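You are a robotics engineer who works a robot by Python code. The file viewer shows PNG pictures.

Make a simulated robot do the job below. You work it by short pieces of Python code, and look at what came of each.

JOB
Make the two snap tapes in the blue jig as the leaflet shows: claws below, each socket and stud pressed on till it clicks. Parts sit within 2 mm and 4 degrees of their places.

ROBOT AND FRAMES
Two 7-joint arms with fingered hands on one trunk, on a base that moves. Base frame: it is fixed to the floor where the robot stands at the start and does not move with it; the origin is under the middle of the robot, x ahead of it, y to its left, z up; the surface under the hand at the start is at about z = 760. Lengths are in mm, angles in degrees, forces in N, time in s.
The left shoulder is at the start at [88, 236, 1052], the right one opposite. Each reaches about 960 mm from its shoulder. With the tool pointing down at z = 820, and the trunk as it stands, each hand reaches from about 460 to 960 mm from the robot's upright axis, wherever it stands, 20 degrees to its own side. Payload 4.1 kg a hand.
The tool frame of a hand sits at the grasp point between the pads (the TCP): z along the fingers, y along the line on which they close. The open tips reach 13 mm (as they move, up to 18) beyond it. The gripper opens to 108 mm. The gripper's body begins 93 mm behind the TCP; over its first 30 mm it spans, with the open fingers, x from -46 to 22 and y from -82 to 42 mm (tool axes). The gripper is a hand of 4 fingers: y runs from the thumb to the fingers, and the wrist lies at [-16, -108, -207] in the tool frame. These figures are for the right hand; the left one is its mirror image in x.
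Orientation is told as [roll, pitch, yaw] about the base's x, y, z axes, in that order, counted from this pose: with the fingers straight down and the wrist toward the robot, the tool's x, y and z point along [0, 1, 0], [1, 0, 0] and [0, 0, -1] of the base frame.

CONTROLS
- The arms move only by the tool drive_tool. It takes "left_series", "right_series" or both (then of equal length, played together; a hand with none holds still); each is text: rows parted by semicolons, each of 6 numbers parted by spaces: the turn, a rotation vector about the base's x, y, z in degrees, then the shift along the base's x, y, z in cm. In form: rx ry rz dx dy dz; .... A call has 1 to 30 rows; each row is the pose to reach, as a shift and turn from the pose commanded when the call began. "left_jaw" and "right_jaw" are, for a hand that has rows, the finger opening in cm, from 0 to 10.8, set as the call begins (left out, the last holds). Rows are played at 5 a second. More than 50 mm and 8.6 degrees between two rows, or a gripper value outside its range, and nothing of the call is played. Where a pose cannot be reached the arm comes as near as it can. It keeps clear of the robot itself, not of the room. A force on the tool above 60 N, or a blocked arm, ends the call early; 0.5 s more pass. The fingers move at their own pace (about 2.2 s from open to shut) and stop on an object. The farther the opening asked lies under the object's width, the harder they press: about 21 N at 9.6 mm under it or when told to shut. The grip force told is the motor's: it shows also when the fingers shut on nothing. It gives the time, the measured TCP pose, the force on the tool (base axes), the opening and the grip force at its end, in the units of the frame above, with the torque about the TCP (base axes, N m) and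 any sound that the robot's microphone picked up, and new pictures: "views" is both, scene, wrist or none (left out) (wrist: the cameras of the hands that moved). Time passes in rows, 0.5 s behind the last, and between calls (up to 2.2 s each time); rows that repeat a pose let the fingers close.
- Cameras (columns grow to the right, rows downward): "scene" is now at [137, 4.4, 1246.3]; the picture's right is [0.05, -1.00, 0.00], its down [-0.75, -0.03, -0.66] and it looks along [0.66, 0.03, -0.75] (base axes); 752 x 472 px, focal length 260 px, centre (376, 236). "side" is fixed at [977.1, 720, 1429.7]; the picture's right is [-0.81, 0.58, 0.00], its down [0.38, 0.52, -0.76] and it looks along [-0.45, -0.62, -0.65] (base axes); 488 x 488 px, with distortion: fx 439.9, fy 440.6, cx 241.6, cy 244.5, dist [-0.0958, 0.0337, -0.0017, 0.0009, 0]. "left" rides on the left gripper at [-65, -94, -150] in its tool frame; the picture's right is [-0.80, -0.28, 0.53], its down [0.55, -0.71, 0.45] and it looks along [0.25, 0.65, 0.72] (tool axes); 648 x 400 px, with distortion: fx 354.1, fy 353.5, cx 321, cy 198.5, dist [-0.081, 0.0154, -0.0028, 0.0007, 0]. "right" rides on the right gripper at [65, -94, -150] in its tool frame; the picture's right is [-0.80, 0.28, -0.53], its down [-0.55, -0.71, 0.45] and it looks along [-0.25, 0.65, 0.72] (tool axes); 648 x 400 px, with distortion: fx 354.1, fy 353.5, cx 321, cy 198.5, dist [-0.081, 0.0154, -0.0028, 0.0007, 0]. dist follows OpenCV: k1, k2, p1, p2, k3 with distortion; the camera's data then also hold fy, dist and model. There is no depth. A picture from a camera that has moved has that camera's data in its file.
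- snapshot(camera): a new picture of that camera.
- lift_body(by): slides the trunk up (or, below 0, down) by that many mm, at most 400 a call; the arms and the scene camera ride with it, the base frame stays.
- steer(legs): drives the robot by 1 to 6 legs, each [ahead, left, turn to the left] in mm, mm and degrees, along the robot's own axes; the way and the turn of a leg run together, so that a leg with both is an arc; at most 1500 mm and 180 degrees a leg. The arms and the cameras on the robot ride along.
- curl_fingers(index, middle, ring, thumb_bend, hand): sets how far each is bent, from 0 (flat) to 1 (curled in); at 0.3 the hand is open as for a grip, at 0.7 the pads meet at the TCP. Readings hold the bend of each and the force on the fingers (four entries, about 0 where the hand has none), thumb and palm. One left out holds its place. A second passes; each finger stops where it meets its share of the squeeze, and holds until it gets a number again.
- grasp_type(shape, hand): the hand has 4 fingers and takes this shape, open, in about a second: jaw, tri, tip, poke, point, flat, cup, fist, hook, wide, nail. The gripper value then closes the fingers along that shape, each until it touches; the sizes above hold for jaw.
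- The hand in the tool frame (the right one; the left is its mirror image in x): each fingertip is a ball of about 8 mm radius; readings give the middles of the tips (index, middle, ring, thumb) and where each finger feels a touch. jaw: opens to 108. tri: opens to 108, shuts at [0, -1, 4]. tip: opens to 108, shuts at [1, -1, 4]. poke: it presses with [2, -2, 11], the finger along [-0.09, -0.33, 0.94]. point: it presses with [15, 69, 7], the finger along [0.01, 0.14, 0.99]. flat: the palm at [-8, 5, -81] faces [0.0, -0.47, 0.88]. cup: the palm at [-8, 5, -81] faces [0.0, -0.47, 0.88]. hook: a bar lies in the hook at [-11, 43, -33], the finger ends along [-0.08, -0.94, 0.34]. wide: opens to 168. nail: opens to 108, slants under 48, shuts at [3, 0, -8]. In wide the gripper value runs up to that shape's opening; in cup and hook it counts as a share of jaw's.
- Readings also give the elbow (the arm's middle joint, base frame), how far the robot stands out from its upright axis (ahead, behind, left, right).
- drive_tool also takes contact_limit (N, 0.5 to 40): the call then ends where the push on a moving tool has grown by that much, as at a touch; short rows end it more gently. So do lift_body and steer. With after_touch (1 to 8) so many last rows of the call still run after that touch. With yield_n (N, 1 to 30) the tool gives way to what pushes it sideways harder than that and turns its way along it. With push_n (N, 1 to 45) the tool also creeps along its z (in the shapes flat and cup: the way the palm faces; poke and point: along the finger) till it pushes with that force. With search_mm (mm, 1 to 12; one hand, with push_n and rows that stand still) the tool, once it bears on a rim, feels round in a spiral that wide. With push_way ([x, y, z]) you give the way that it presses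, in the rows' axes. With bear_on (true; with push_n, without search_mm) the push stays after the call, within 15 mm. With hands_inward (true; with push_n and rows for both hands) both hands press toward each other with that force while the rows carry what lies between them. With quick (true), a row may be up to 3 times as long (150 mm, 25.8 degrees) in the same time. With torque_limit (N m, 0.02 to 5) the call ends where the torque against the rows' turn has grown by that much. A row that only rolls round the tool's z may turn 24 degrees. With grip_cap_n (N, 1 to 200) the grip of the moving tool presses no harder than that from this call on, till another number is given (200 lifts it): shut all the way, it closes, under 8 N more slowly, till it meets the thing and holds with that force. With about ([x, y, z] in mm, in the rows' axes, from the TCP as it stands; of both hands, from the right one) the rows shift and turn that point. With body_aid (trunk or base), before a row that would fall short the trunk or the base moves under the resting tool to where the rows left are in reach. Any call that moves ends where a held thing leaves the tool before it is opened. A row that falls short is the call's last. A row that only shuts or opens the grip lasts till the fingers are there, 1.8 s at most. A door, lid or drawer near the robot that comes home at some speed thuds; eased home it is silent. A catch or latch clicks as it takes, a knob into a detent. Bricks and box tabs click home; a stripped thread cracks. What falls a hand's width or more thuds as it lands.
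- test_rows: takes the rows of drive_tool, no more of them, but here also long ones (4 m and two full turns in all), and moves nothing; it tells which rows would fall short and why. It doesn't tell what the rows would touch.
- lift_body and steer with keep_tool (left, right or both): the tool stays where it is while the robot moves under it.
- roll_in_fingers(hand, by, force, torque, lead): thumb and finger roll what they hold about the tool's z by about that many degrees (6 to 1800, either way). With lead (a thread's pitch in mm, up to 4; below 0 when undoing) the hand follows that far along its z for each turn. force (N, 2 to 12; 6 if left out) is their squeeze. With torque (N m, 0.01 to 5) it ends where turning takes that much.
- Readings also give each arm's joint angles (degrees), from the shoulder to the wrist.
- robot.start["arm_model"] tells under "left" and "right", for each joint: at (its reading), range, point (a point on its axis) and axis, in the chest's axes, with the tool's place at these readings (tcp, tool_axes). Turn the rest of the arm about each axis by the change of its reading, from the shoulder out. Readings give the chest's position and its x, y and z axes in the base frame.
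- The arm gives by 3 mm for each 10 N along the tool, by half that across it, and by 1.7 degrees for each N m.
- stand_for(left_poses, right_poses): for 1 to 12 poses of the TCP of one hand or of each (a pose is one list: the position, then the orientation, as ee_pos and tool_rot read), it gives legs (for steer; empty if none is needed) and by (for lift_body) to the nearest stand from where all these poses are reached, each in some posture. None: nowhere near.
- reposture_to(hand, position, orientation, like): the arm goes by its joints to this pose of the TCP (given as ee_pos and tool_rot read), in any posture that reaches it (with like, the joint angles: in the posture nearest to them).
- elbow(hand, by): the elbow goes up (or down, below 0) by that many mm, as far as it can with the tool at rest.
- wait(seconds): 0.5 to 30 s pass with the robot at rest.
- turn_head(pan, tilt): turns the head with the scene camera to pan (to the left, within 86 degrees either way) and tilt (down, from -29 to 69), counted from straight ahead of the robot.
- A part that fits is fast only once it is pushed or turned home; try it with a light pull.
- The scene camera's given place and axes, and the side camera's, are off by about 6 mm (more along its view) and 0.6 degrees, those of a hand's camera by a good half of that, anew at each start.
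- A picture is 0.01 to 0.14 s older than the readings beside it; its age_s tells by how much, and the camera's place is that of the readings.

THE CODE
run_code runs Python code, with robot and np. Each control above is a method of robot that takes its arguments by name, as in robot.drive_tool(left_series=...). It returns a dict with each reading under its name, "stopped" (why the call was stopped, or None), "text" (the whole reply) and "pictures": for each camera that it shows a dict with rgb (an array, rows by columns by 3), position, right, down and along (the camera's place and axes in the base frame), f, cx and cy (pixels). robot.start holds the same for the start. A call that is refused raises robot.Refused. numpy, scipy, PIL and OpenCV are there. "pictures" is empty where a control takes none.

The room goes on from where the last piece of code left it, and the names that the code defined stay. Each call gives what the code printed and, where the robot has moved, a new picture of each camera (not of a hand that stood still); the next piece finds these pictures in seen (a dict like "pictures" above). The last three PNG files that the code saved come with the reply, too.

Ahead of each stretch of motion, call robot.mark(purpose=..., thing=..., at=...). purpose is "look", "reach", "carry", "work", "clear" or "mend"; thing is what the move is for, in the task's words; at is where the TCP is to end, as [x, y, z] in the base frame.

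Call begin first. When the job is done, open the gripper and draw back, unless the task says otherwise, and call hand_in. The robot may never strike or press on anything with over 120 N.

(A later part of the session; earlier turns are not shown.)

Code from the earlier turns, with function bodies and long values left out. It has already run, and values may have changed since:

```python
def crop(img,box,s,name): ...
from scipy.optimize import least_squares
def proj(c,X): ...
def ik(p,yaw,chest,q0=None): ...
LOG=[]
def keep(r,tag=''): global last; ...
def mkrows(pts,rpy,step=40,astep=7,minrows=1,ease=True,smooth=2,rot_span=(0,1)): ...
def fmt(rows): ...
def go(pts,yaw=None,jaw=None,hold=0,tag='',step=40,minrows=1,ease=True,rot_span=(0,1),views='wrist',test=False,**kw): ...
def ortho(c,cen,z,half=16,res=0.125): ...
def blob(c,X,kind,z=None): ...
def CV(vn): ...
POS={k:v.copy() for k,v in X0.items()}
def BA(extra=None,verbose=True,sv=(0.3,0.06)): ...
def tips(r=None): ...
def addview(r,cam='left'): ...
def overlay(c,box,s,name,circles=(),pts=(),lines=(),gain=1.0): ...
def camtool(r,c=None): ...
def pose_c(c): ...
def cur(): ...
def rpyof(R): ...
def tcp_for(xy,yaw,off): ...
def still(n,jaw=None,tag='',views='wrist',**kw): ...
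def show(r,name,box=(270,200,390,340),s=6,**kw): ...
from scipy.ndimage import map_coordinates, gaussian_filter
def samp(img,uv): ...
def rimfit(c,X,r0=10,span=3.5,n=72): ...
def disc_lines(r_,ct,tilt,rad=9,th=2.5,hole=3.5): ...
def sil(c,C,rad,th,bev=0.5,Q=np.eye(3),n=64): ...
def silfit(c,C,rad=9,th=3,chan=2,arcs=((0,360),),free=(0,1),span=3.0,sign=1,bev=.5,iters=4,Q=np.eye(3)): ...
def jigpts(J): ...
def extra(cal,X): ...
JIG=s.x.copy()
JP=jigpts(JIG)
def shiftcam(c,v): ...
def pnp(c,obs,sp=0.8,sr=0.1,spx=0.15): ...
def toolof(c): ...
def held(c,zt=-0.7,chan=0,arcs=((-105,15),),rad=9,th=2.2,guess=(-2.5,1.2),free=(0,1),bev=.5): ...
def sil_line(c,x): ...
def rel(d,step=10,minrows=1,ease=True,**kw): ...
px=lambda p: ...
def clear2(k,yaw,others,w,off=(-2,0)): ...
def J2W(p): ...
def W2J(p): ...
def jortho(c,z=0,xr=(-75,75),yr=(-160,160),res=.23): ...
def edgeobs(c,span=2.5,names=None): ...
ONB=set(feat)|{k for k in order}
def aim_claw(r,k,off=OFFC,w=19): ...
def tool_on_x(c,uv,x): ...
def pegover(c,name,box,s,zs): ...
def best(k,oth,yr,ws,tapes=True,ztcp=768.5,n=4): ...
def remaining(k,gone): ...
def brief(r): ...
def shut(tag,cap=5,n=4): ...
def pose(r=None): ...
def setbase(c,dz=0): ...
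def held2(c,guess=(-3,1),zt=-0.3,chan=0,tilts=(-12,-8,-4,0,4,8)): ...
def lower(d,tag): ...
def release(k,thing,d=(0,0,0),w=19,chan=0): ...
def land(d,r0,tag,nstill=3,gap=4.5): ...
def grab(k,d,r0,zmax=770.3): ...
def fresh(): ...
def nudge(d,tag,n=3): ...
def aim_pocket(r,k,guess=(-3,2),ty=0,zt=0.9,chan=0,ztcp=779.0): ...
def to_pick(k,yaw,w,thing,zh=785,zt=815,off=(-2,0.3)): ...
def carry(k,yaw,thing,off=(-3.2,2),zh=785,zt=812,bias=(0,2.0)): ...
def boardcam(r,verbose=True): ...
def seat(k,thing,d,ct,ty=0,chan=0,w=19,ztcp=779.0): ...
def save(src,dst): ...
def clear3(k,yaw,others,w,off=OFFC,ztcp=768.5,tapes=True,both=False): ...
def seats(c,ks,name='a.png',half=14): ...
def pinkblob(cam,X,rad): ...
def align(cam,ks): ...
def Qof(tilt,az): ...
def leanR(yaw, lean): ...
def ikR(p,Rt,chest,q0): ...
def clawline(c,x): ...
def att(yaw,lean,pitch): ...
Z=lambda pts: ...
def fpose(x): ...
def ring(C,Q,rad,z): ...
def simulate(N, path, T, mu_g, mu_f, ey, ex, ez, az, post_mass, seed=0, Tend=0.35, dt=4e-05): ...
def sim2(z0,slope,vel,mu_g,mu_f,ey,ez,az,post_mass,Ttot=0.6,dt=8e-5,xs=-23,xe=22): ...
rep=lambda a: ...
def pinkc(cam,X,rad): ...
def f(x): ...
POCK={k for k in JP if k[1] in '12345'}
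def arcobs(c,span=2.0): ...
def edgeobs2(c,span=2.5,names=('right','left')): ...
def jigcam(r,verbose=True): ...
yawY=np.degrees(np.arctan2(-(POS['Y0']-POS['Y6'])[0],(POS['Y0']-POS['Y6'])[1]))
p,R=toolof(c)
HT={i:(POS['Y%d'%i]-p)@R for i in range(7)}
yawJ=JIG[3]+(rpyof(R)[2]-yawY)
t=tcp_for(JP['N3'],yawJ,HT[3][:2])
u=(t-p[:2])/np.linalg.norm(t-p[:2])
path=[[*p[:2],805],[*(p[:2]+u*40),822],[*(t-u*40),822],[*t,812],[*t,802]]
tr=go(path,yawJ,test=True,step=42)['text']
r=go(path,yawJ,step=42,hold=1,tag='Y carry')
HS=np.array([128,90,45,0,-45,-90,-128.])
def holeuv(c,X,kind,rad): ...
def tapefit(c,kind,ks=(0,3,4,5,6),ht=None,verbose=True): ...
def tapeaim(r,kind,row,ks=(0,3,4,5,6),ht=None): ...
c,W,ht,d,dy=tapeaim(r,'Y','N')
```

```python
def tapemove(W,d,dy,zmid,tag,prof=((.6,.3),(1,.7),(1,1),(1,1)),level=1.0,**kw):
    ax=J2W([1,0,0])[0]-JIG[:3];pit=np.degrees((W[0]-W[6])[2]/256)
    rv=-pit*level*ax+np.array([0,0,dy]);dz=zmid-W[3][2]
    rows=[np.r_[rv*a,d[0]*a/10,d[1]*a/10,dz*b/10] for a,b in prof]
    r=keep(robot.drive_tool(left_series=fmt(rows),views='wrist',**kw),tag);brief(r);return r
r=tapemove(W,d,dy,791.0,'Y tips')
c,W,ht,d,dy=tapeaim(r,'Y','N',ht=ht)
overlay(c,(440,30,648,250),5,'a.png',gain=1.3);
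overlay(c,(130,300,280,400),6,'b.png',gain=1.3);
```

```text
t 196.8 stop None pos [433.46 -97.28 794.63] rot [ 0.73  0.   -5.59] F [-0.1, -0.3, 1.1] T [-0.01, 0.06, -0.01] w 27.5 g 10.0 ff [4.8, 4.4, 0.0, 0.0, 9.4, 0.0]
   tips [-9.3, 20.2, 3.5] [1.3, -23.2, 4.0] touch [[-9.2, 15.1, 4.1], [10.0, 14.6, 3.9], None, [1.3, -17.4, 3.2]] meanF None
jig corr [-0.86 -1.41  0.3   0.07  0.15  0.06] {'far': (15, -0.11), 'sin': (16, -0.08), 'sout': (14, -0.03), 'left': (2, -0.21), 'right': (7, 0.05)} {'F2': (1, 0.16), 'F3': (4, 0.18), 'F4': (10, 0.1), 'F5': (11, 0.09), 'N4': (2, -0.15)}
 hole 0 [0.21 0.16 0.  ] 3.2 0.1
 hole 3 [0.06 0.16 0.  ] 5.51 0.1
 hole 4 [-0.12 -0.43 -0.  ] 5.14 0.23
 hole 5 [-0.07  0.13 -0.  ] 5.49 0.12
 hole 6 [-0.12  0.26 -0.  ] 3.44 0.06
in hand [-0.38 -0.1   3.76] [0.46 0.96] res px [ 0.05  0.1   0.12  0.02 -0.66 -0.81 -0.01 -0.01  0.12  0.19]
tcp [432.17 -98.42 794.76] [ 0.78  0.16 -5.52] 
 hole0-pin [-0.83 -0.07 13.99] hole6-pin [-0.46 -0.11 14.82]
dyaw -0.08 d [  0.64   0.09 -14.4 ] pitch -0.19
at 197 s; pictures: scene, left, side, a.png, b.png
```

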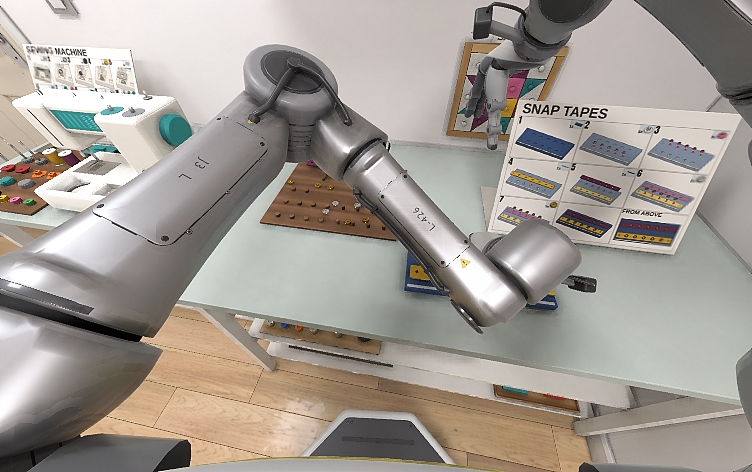

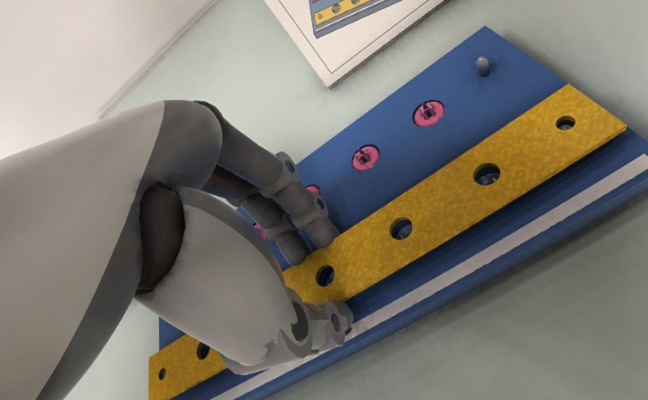

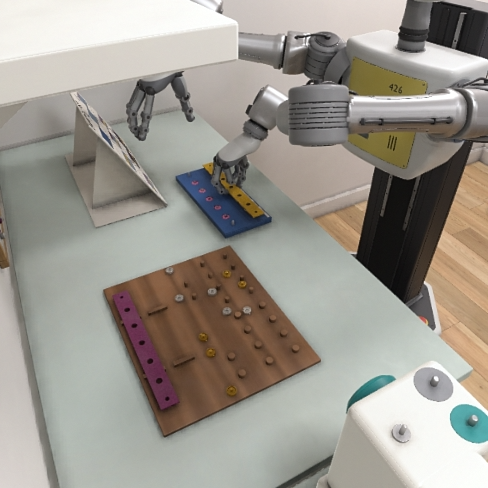

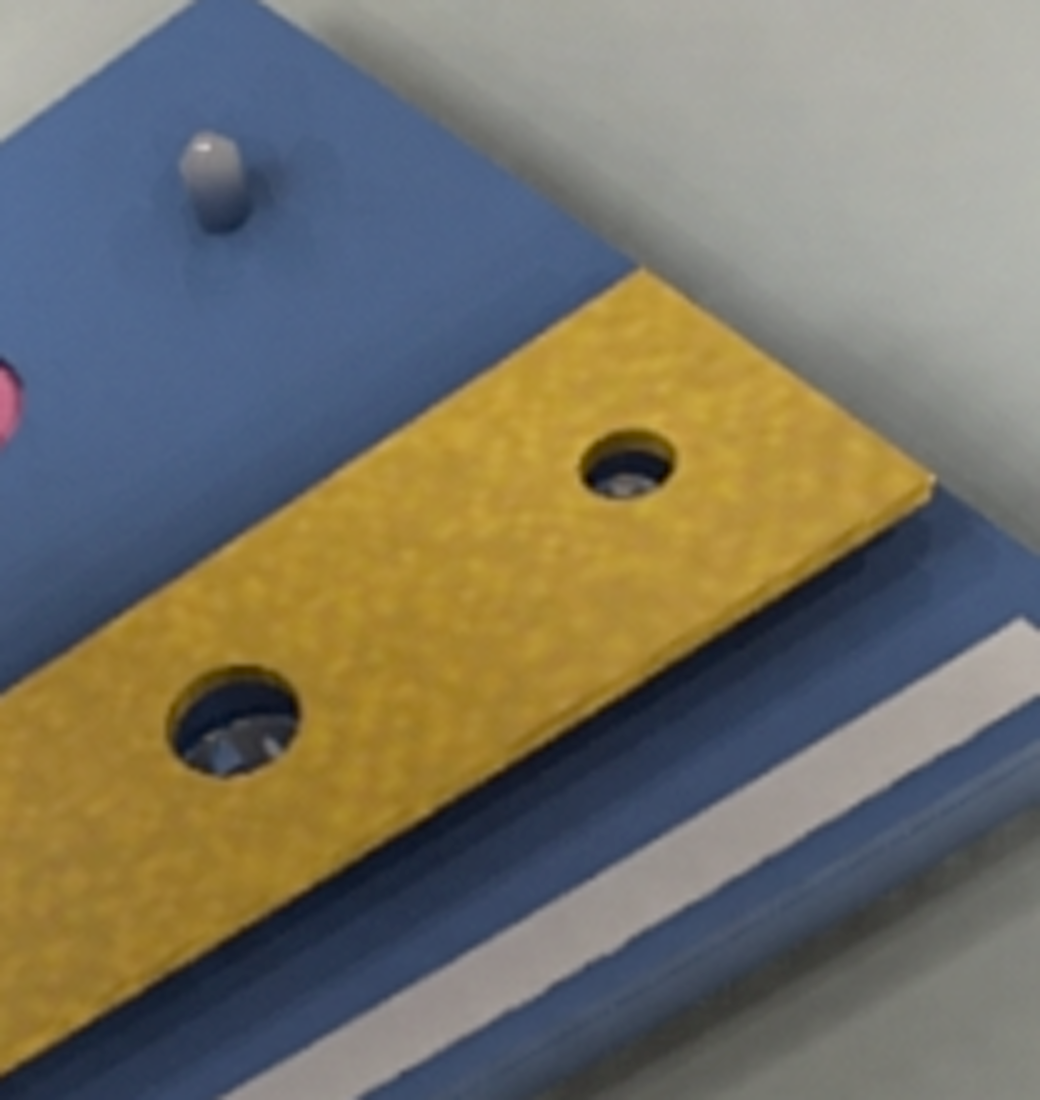

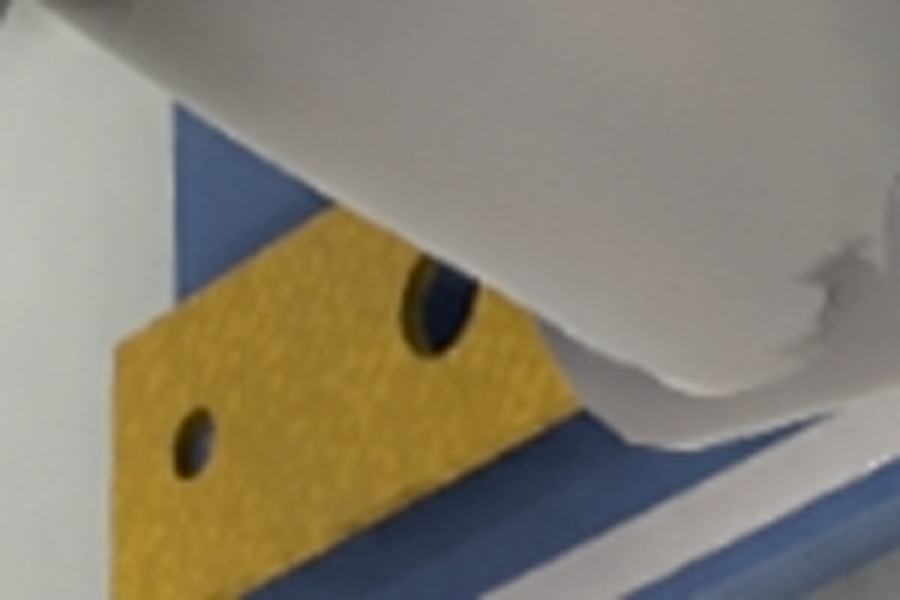

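```python
rows=[np.r_[0,0,0,.06*min(1,s*2),.01,-.8*s] for s in (.25,.5,.75,1,1)]
r=keep(robot.drive_tool(left_series=fmt(rows),contact_limit=4,views='wrist'),'Y down');brief(r);print(r['text'][:300])
c,W,ht,d,dy=tapeaim(r,'Y','N',ht=ht)
overlay(c,(440,30,648,250),5,'a.png',gain=1.3);
overlay(c,(130,300,280,400),6,'b.png',gain=1.3);
```

```text
t 198.2 stop stopped in row 4 (left hand): the force on the tool changed by as much as was asked; the commanded pose now lies on the row's line, as far along as the tool got pos [431.18 -98.42 790.88] rot [ 0.64 -0.09 -5.59] F [0.2, 0.8, 0.6] T [0.0, 0.01, 0.03] w 25.7 g 10.1 ff [5.9, 4.4, 0.0, 0.0, 9.2, 0.0]
   > stopped in row 4 (left hand): the force on the tool changed by as much as was asked; the commanded pose now lies on the row's line, as far along as the tool got
   tips [-9.6, 19.8, 4.9] [1.3, -23.2, 4.0] touch [[-9.6, 15.3, 6.3], [9.0, 15.1, 4.5], None, [1.6, -17.4, 2.5]] meanF None
t: 198.2
left_ee_pos: [430.7, -96.7, 790.8]
left_tool_rot: [0.7, 0.1, -5.5]
left_ft_force: [0.2, 0.8, 0.6]
left_wrist_torque: [0.0, 0.01, 0.03]
left_gripper_width: 25.7
left_finger_force: 10.1
left_shape: tri
left_bend: [0.6, 0.6, 1.0, 0.59]
left_finger forces: [5.9, 4.4, 0.0, 0.0, 9.2, 0.0]
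left_fi
jig corr [ 2.24 -0.63 -0.12  0.09  0.11  0.09] {'far': (14, -0.08), 'sin': (15, -0.1), 'sout': (14, -0.05), 'left': (2, -0.2), 'right': (7, 0.09)} {'F2': (2, 0.29), 'F3': (3, 0.0), 'F4': (9, 0.1), 'F5': (10, 0.07)}
 hole 0 [-1.53 -0.09 -0.02] 3.49 0.13
 hole 3 [-0.24 -0.28 -0.  ] 5.52 0.13
 hole 4 [-0.16 -0.86 -0.  ] 5.22 0.21
 hole 5 [-0.28 -0.4  -0.  ] 5.56 0.1
 hole 6 [-0.49 -0.37 -0.01] 3.5 0.08
in hand [-0.59 -0.31  3.92] [0.75 1.34] res px [ 0.03  0.11  0.08  0.01 -0.41 -0.83 -0.01  0.02  0.13  0.13]
tcp [433.07 -98.67 790.69] [ 0.72  0.02 -5.5 ] 
 hole0-pin [ 0.43 -0.58  8.78] hole6-pin [-0.36 -0.48 11.55]
dyaw 0.18 d [ -0.03   0.53 -10.16] pitch -0.62
at 198 s; pictures: scene, left, side, a.png, b.png
```

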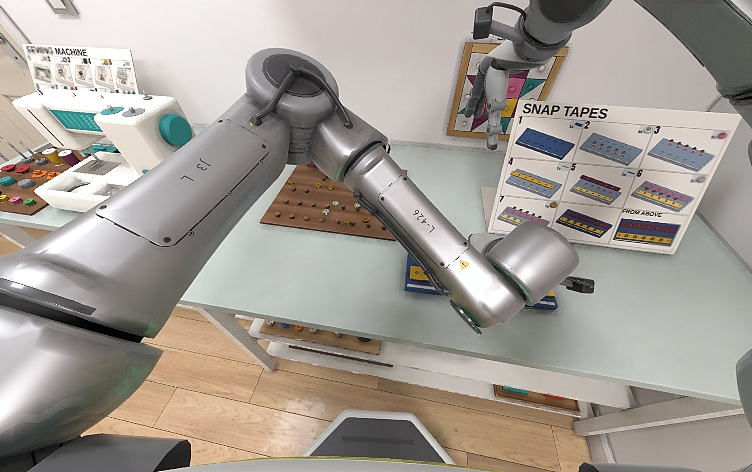

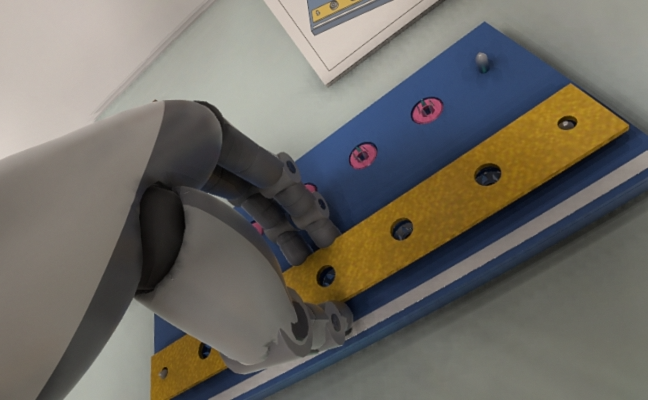

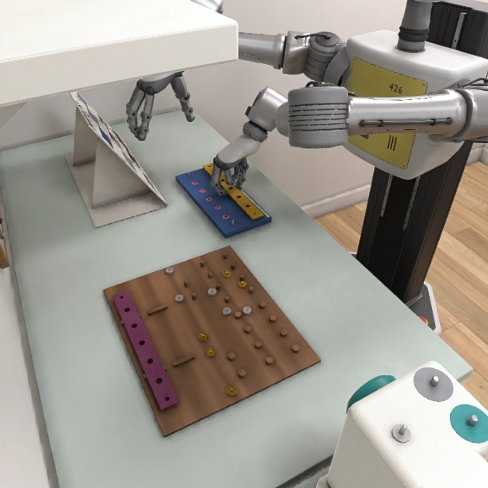

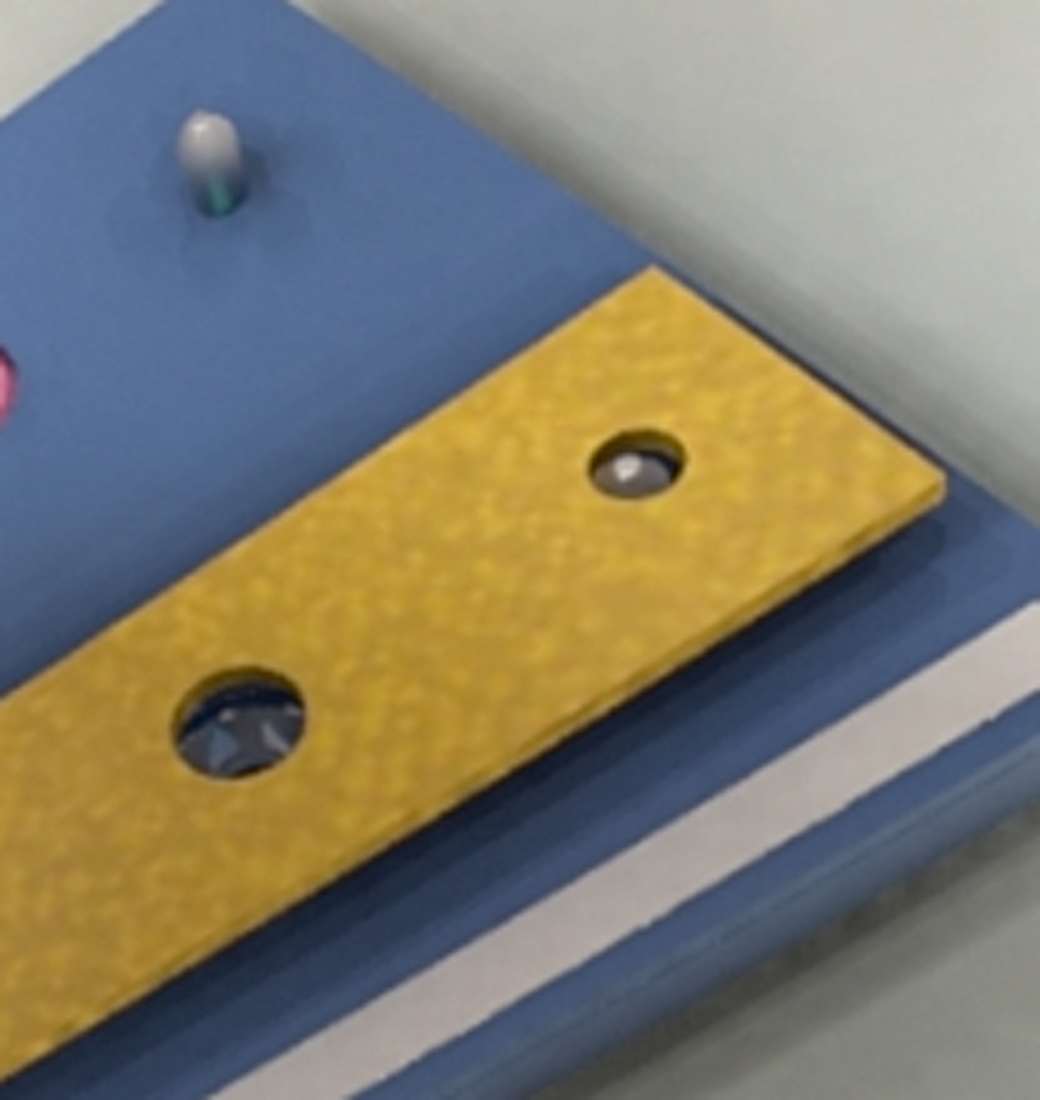

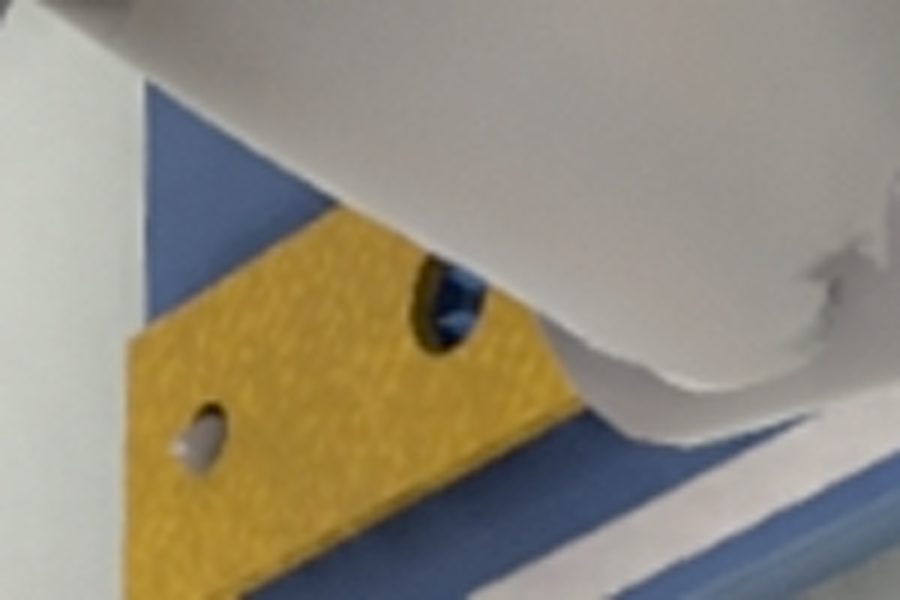

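```python
p,_=pose();robot.mark(purpose='clear',thing='yellow tape',at=list(p))
r=keep(robot.drive_tool(left_series=fmt([np.r_[0,0,0,0,.04,-.07]]*2),left_jaw=3.9,views='wrist'),'Y open');brief(r);print(r.get('sound'))
c=jigcam(r);setbase(c);p,R=toolof(c)
ht0={i:(JP['N%d'%i]+[0,0,1.5]-p)@R for i in range(7)}
W,ht=tapefit(c,'Y',(3,4,5,6),ht0);print(W2J(W))
overlay(c,(440,30,648,250),5,'a.png',gain=1.3);
overlay(c,(130,300,280,400),6,'b.png',gain=1.3);
overlay(c,(280,170,480,340),5,'c.png',gain=1.3);
```

```text
t 200.1 stop None pos [432.97 -98.57 790.41] rot [ 0.68 -0.02 -5.46] F [1.0, 0.0, 1.3] T [-0.02, -0.02, -0.04] w 35.6 g 0.1 ff [1.1, 0.0, 0.0, 0.0, 0.5, 0.0]
   tips [-9.1, 24.4, 4.2] [1.2, -19.8, 1.8] touch [[-12.9, 25.7, 12.3], None, None, [1.5, -17.4, 10.6]] meanF None
None
jig corr [ 1.03 -0.14 -0.45  0.07  0.05 -0.01] {'far': (14, -0.14), 'sin': (14, -0.1), 'sout': (13, 0.0), 'left': (6, 0.02), 'right': (12, 0.02)} {'F2': (2, 0.09), 'F3': (3, 0.01), 'F4': (10, 0.05), 'F5': (10, 0.1)}
 hole 3 [-0.2   0.59 -0.  ] 5.61 0.12
 hole 4 [-0.5   0.47 -0.01] 5.67 0.11
 hole 5 [-0.74  0.42 -0.01] 5.64 0.06
 hole 6 [-1.09  0.64 -0.01] 3.71 0.12
in hand [-0.95 -1.04 11.28] [0.72 1.04] res px [ 0.26  0.05 -0.1  -0.02 -0.15 -0.17  0.08  0.15]
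[[ -31.46  127.43    1.44]
 [ -31.53   89.43    1.63]
 [ -31.63   44.43    1.86]
 [ -31.72   -0.57    2.08]
 [ -31.81  -45.57    2.31]
 [ -31.91  -90.57    2.53]
 [ -31.98 -128.57    2.72]]
at 200 s; pictures: scene, left, side, a.png, b.png, c.png
```

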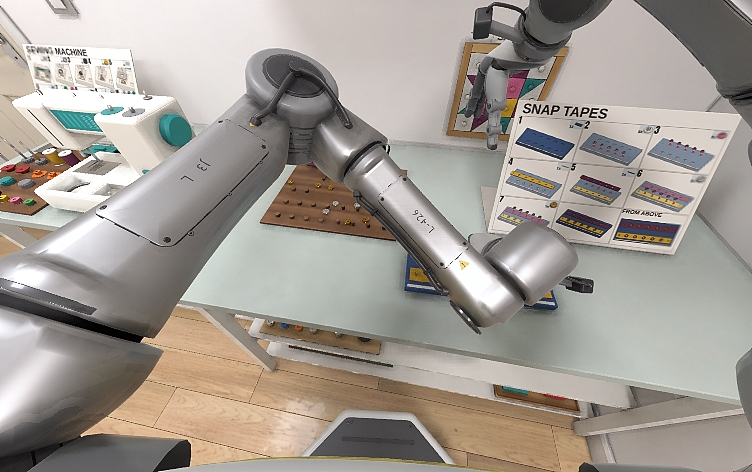

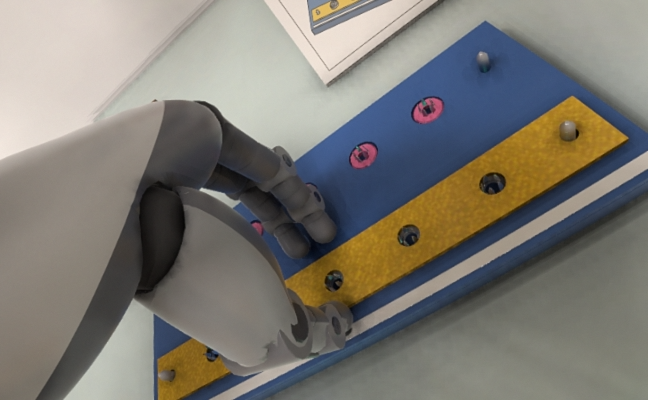

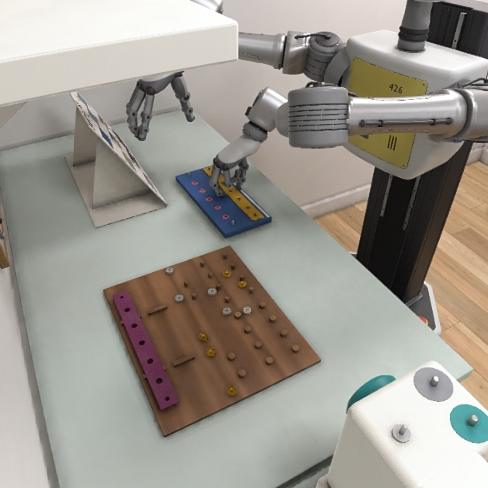

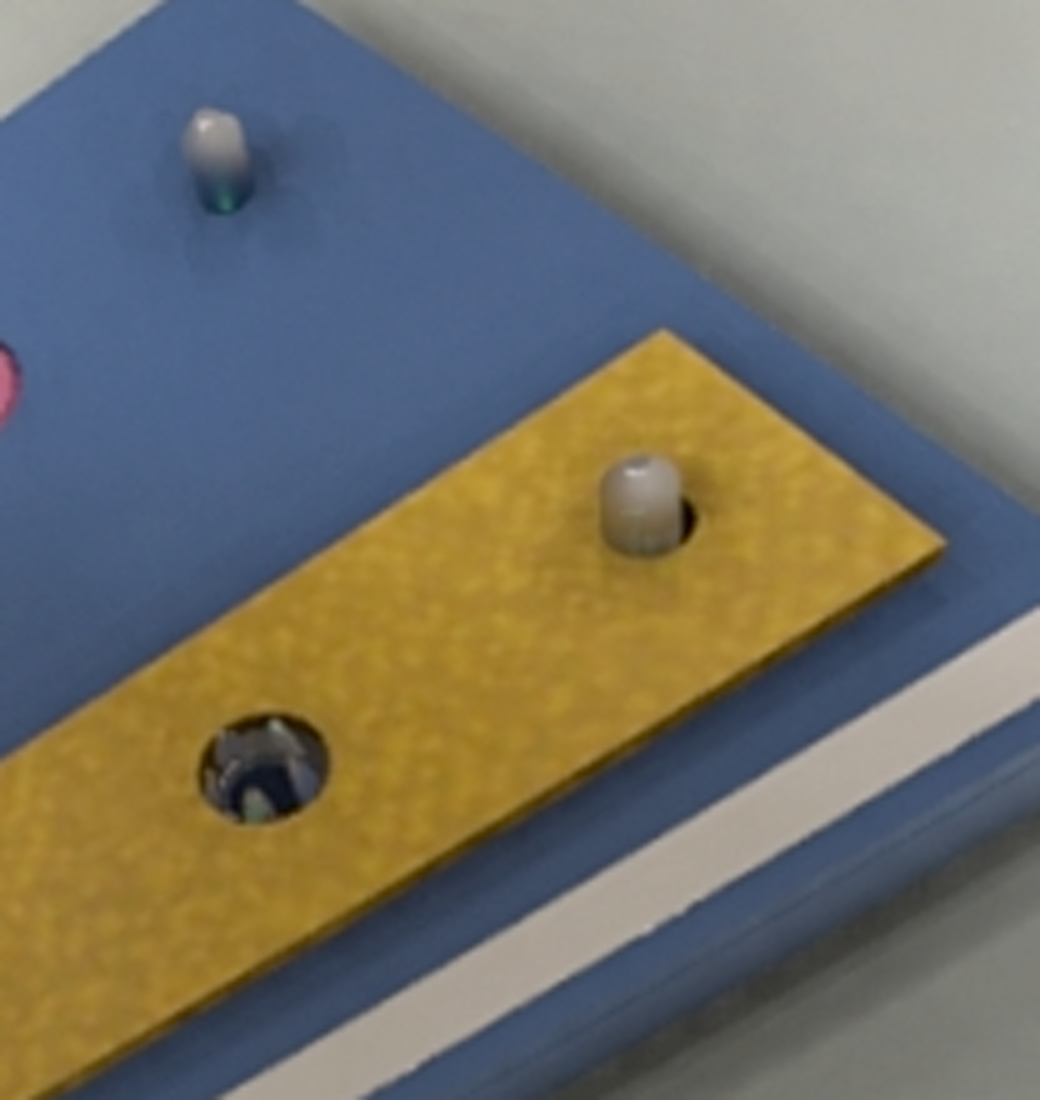

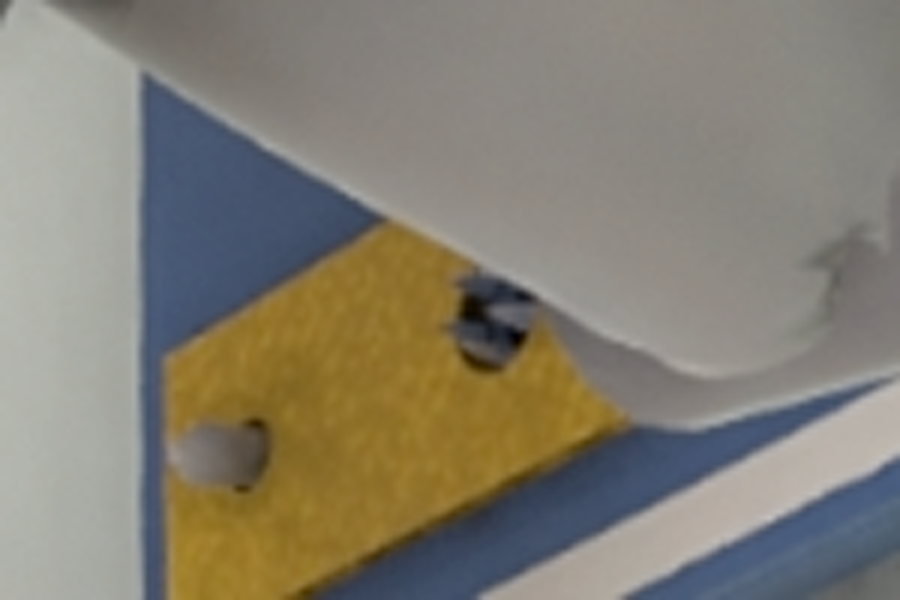

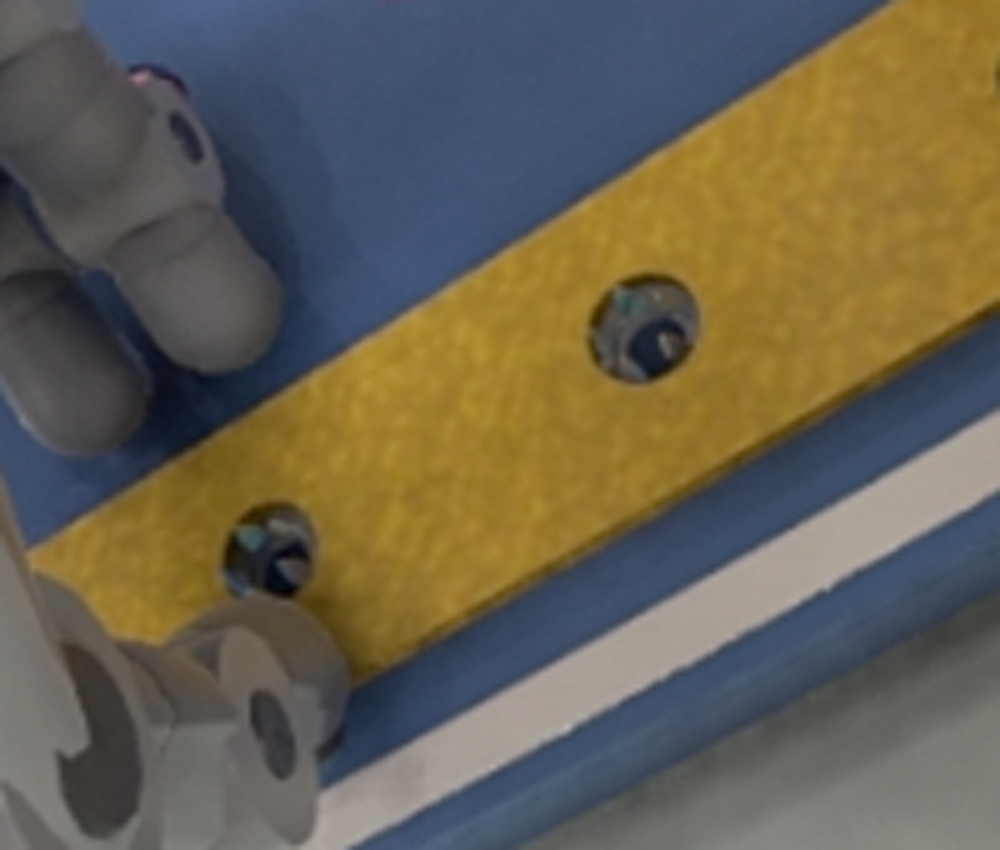

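```python
POCK-={'N%d'%i for i in range(7)}
yawV=np.degrees(np.arctan2(-(POS['V0']-POS['V6'])[0],(POS['V0']-POS['V6'])[1]));print(yawV)
p,_=pose();t=POS['V3'][:2];u=(t-p[:2])/np.linalg.norm(t-p[:2])
path=[[*p[:2],812],[*(p[:2]+u*40),825],[*(t-u*40),822],[*t,810],[*t,798]]
tr=go(path,yawV,test=True,step=48)['text'];print(tr[:40],len(mkrows(path,[0,0,yawV],step=48)))
if tr.startswith('every'):
    robot.mark(purpose='reach',thing='purple tape',at=[*t,781.5])
    r=go(path,yawV,jaw=43,step=48,hold=1,tag='V hover');print(r['left_fingertips'])
    c=boardcam(r);setbase(c);p,R=toolof(c);print(p,rpyof(R),POS['V3'])
```

```text
-7.447019906444532
every row is in reach
left fingertips at 16
t 203.9 stop None pos [844.77 216.43 797.44] rot [-0.06 -0.06 -7.43] F [0.0, -0.1, -0.2] T [-0.02, 0.0, -0.01] w 43.0 g 0.1 ff [0.0, 0.1, 0.0, 0.1, 0.0, 0.0]
   tips [-9.4, 29.8, 3.6] [1.9, -29.8, 2.7] touch None meanF None
[[-9.4, 29.8, 3.6], [8.1, 28.6, 4.5], [26.7, -7.4, -58.4], [1.9, -29.8, 2.7]]
board marks ['V0', 'V3', 'V4', 'V5', 'V6'] corr [ 0.27  0.27 -0.84 -0.01  0.01  0.  ] maxerr 0.25
[845.02 216.68 796.59] [-0.06 -0.06 -7.43] [846.05 214.93 777.83]
at 204 s; pictures: scene, left, side
```

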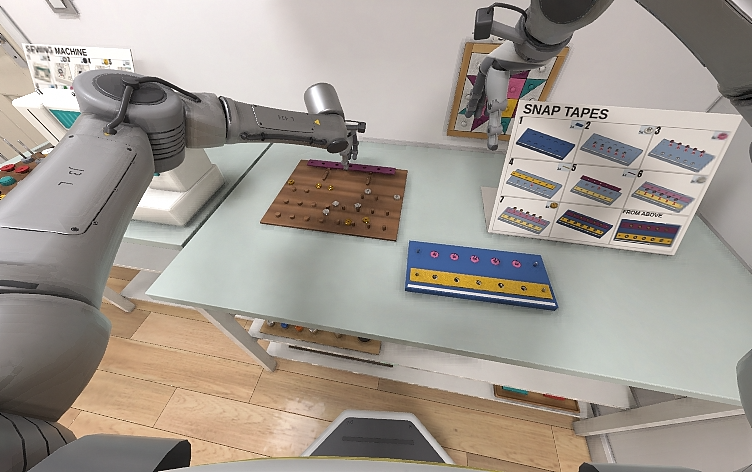

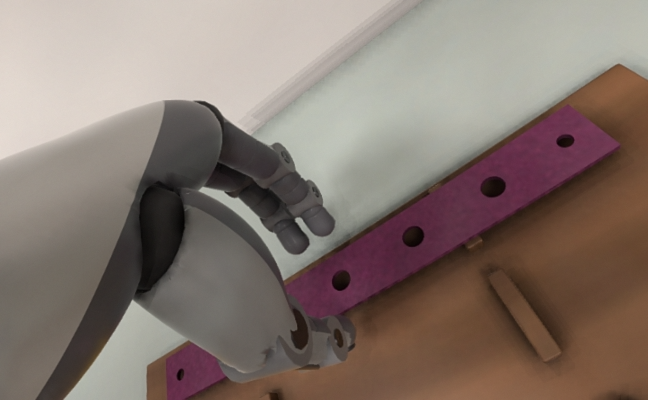

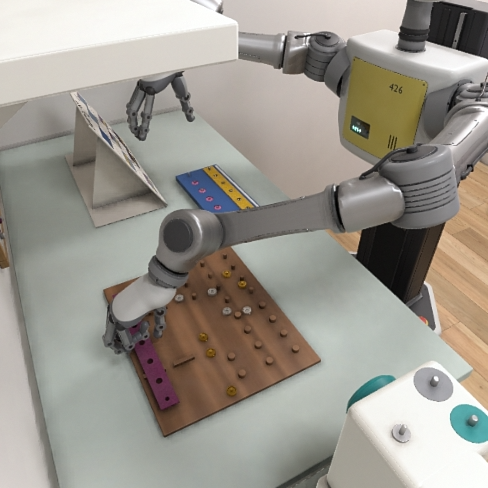

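```python
d=np.r_[POS['V3'][:2]-p[:2]+[0,-.3],781.8-p[2]]
rows=[np.r_[0,0,0,d[0]*a/10,d[1]*a/10,d[2]*b/10] for a,b in ((.6,.3),(1,.7),(1,1),(1,1))]
r=keep(robot.drive_tool(left_series=fmt(rows),views='wrist'),'V low');brief(r)
c=boardcam(r);p,R=toolof(c);print(p,rpyof(R))
if abs(p[2]-781.8)<1.3 and np.linalg.norm(p[:2]-POS['V3'][:2])<2.5:
    r=still(3,jaw=15,grip_cap_n=10,tag='V shut');print(r['left_fingertips'])
    c=boardcam(r);setbase(c);p,R=toolof(c);print(p,rpyof(R))
    overlay(c,(220,150,460,390),4,'a.png',gain=1.3);
```

```text
t 205.0 stop None pos [845.67 213.19 782.2 ] rot [-0.06 -0.23 -7.52] F [-1.1, 0.6, 0.2] T [0.0, 0.0, -0.03] w 43.0 g 0.0 ff [0.1, 0.0, 0.0, 0.1, 0.0, 0.0]
   tips [-9.4, 29.8, 3.6] [1.9, -29.8, 2.7] touch None meanF None
board marks ['V3', 'V4', 'V5', 'V6'] corr [ 0.73  0.94  0.08  0.01 -0.01  0.03] maxerr 0.09
[846.41 214.21 782.32] [-0.05 -0.24 -7.5 ]
t 206.7 stop None pos [845.72 213.43 782.38] rot [-0.08 -0.22 -7.49] F [-0.7, -0.4, 0.8] T [0.0, 0.0, 0.01] w 27.1 g 9.8 ff [4.3, 5.0, 0.0, 0.0, 9.4, 0.0]
   tips [-9.8, 21.4, 3.8] [1.7, -21.5, 3.3] touch [[-10.0, 17.1, 4.0], [9.6, 15.6, 3.6], None, [0.8, -15.7, 3.0]] meanF [-0.17, 0.15, 0.31]
[[-9.8, 21.4, 3.8], [9.7, 21.1, 5.4], [26.6, -5.8, -68.0], [1.7, -21.5, 3.3]]
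board marks ['V1', 'V3', 'V4', 'V5', 'V6'] corr [-1.16  2.17 -0.46  0.13  0.02 -0.7 ] maxerr 0.41
[845.16 214.76 782.01] [ 0.05 -0.19 -8.19]
at 207 s; pictures: scene, left, side, a.png
```

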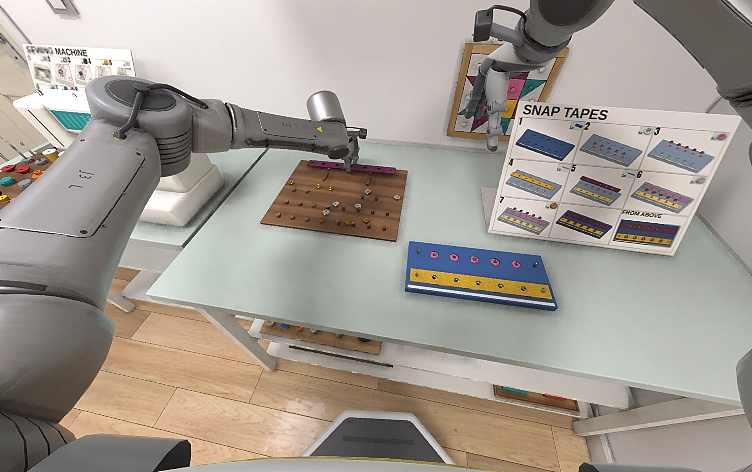

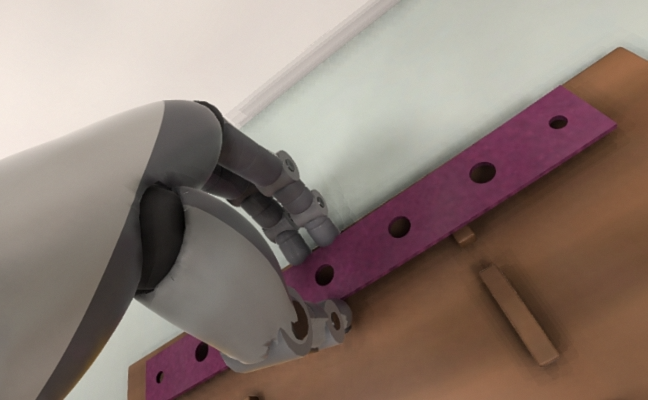

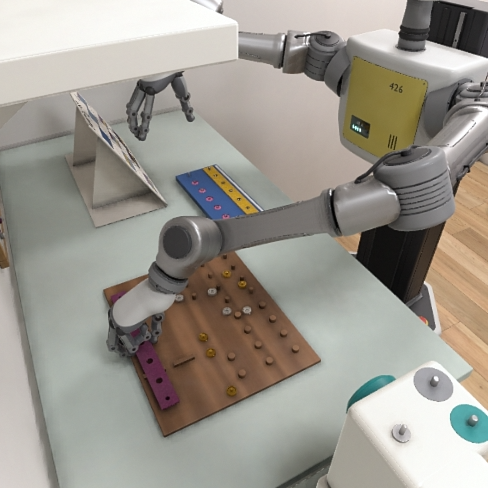

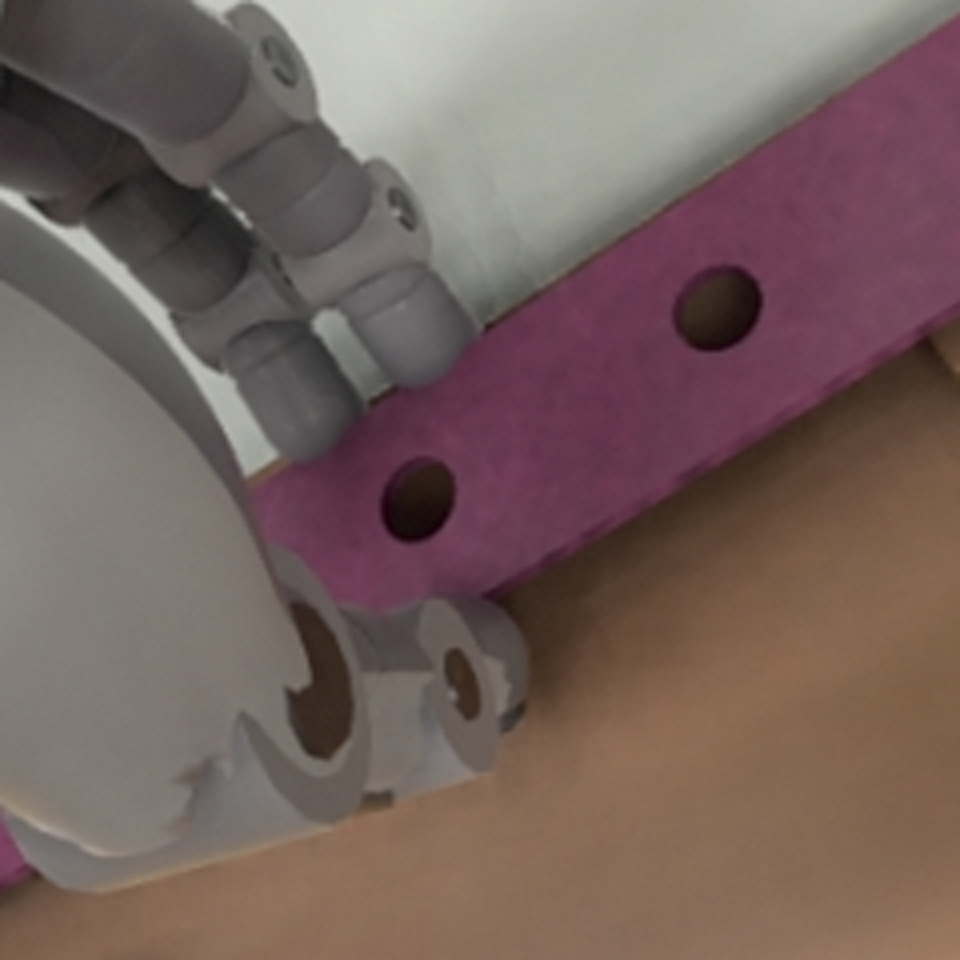

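```python
HT={i:(POS['V%d'%i]-p)@R for i in range(7)}
W,HT=tapefit(c,'V',(0,3,4,5,6),HT)
setbase(boardcam(LOG[-2][1],False));p,R=pose();print(p,rpyof(R))
for i in range(7): ONB.discard('V%d'%i)
yin=np.degrees(np.arctan2((HT[0]-HT[6])[1],256));yawJ=JIG[3]+yin;print(yin,yawJ)
t=tcp_for(JP['F3'],yawJ,HT[3][:2]);u=(t-p[:2])/np.linalg.norm(t-p[:2])
path=[[*p[:2],805],[p[0]-35,p[1]-20,822],[560,0,824],[t[0]+8,t[1]+35,820],[*t,811],[*t,802]]
tr=go(path,yawJ,test=True,step=42)['text'];print(tr[:40],len(mkrows(path,[0,0,yawJ],step=42)))
if tr.startswith('every'):
    robot.mark(purpose='carry',thing='purple tape',at=[*t,790])
    r=go(path,yawJ,step=42,hold=1,tag='V carry');print(r['left_fingertips'])
    c,W,ht,d,dy=tapeaim(r,'V','F')
    overlay(c,(440,30,648,250),5,'a.png',circles=[(W[i],3.3 if i in(0,6) else 5.4,(0,255,0)) for i in range(7)],gain=1.3);
    overlay(c,(130,300,280,400),6,'b.png',circles=[(W[i],3.3 if i in(0,6) else 5.4,(0,255,0)) for i in range(7)],gain=1.3);
```

```text
hole 0 [-0.53 -0.36 -0.  ] 3.14 0.17
 hole 3 [-0.08 -0.06 -0.  ] 5.45 0.09
 hole 4 [-0.18  0.17  0.  ] 5.53 0.1
 hole 5 [0.02 0.26 0.  ] 5.6 0.08
 hole 6 [-0.1   0.24  0.  ] 3.52 0.06
in hand [0.19 0.89 4.3 ] [-0.8   0.19] res px [-0.03  0.    0.08 -0.13 -0.11  0.19  0.08  0.03 -0.03 -0.08]
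[846.41 214.21 782.32] [-0.05 -0.24 -7.5 ]
-0.7985842255211039 -6.867757320049411
every row is in reach
left fingertips at 17
t 210.4 stop stopped in row 17 (left hand): the held thing left the tool; the commanded pose is now the measured one pos [502.01 -78.79 817.9 ] rot [-0.19  0.18 -7.12] F [1.0, -0.4, 0.4] T [0.0, 0.0, -0.01] w 16.1 g 10.1 ff [0.0, 0.1, 0.0, 0.0, 0.1, 0.0]
   > stopped in row 17 (left hand): the held thing left the tool; the commanded pose is now the measured one
   tips [-8.5, 15.8, 4.0] [0.4, -13.9, 3.1] touch None meanF None
[[-8.5, 15.8, 4.0], [10.2, 14.0, 4.1], [26.4, -8.1, -61.3], [0.4, -13.9, 3.1]]
jig corr [ 0.62 -1.16 -1.18 -0.03 -0.   -0.02] {'far': (15, 0.01), 'sin': (1, -0.07), 'right': (1, 0.06)} {'F3': (1, 0.39)}
 hole 0 [-0.97 -1.08  0.01] 4.74 0.57
 hole 3 [ 1.39 -1.1  -0.  ] 7.09 0.53
 hole 4 [-2.06 -0.49  0.01] 6.26 0.41
 hole 5 [-1.52  0.56  0.  ] 5.2 0.34
 hole 6 [-1.83  1.25  0.  ] 4.59 0.5
Traceback (most recent call last):
  File "code111", line 13, in <module>
    c,W,ht,d,dy=tapeaim(r,'V','F')
                ~~~~~~~^^^^^^^^^^^
  File "code105", line 31, in tapeaim
    c=jigcam(r);setbase(c);p,R=toolof(c);W,ht=tapefit(c,kind,ks,ht)
                                              ~~~~~~~^^^^^^^^^^^^^^
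  File "code105", line 26, in tapefit
    s=least_squares(lambda x:np.r_[((proj(c,p+model(x)[I]@R.T)-U)/.25).ravel(),(x[2]-x0[2])/.5,(x[4]-x0[4])/.03],x0,loss='soft_l1',x_scale=[1,1,1,.01,.01])
  File "code105", line 26, in <lambda>
    s=least_squares(lambda x:np.r_[((proj(c,p+model(x)[I]@R.T)-U)/.25).ravel(),(x[2]-x0[2])/.5,(x[4]-x0[4])/.03],x0,loss='soft_l1',x_scale=[1,1,1,.01,.01])
                                     ~~~~~~~~~~~~~~~~~~~~~~~~~^~
ValueError: operands could not be broadcast together with shapes (0,2) (0,)
at 210 s; pictures: scene, left, side
```

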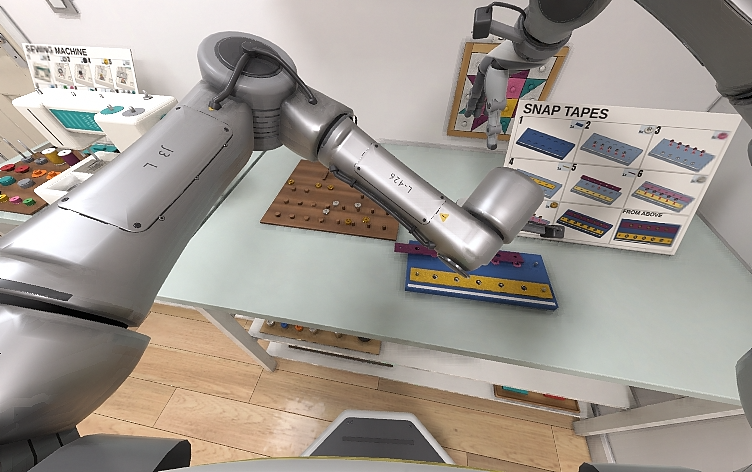

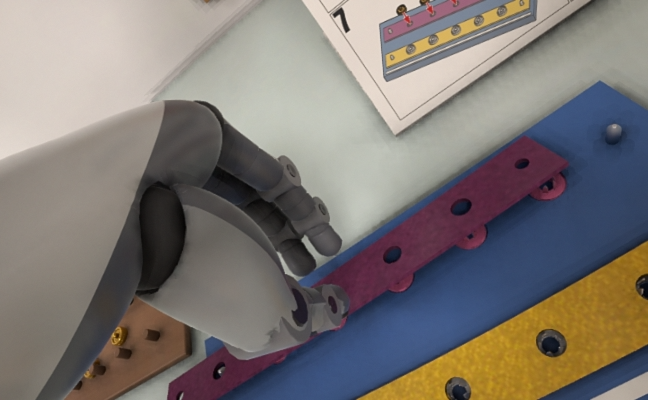

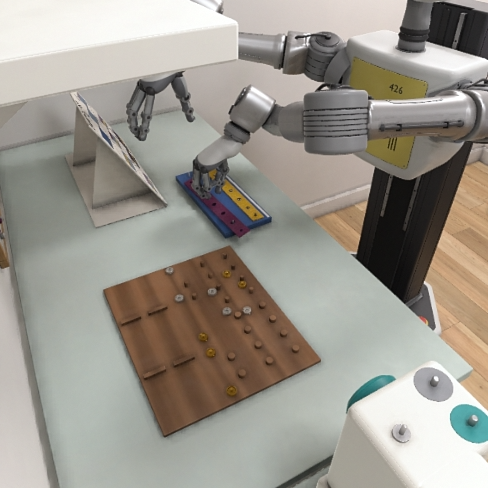

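```python
print(r['text'])
r=fresh();c=jigcam(r);setbase(c);p,R=toolof(c);print(p,rpyof(R))
overlay(c,(420,110,640,280),5,'a.png',gain=1.4);
overlay(c,(150,270,380,400),5,'b.png',gain=1.4);
sd=robot.snapshot(camera='side')['pictures']['side'];crop(sd['rgb'],(165,155,285,250),9,'c.png')
```

```text
t: 210.4
left_ee_pos: [500.5, -77.8, 816.4]
left_tool_rot: [-0.2, 0.3, -7.1]
left_ft_force: [1.0, -0.4, 0.4]
left_wrist_torque: [0.0, 0.0, -0.01]
left_gripper_width: 16.1
left_finger_force: 10.1
left_shape: tri
left_bend: [0.64, 0.66, 0.96, 0.65]
left_finger forces: [0.0, 0.1, 0.0, 0.0, 0.1, 0.0]
left_fingertips: [[-8.5, 15.8, 4.0], [10.2, 14.0, 4.1], [26.4, -8.1, -61.3], [0.4, -13.9, 3.1]]
left_joint angles: [101.4, 15.9, -93.8, 115.7, 55.9, -82.8, 120.8]
left_elbow: [463.6, 271.2, 1125.6]
right_ee_pos: [606.7, -67.3, 1026.9]
right_tool_rot: [0.0, 0.1, 0.1]
right_ft_force: [-0.2, -0.6, 0.1]
right_wrist_torque: [-0.03, 0.0, 0.01]
right_gripper_width: 107.8
right_finger_force: 0.1
right_shape: jaw
right_bend: [0.3, 0.3, 0.3, 0.3]
right_finger forces: [0.0, 0.0, 0.0, 0.0, 0.0, 0.0]
right_fingertips: [[9.0, 60.3, 4.4], [-10.2, 61.4, 3.9], [-28.5, 61.8, -0.4], [-7.4, -61.2, 2.5]]
right_joint angles: [81.0, 59.2, -41.2, 103.7, -110.6, 98.7, -125.3]
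right_elbow: [390.1, -371.0, 1108.1]
left joints allow a turn about the tool's z of: [80.0, -70.0]
trunk travel left (down, up): [-549.0, 391.0]
robot x, y, heading: [-0.5, 100.2, -0.1]
stands out: [689.0, 289.0, 308.0, 552.0]
chest position: [4.1, 99.7, 1043.7]
chest axes: [[1.0, -0.0001, -0.0045], [0.0001, 1.0, 0.0004], [0.0045, -0.0004, 1.0]]
head pan, tilt: [2.6, 48.7]
stopped in row 17 (left hand): the held thing left the tool; the commanded pose is now the measured one
jig corr [ 0.61 -1.13 -1.14 -0.03 -0.01 -0.02] {'far': (15, 0.0), 'sin': (1, -0.07), 'right': (1, 0.06)} {'F3': (1, 0.34)}
[502.65 -80.02 816.73] [-0.22  0.17 -7.14]
at 210 s; pictures: a.png, b.png, c.png
```

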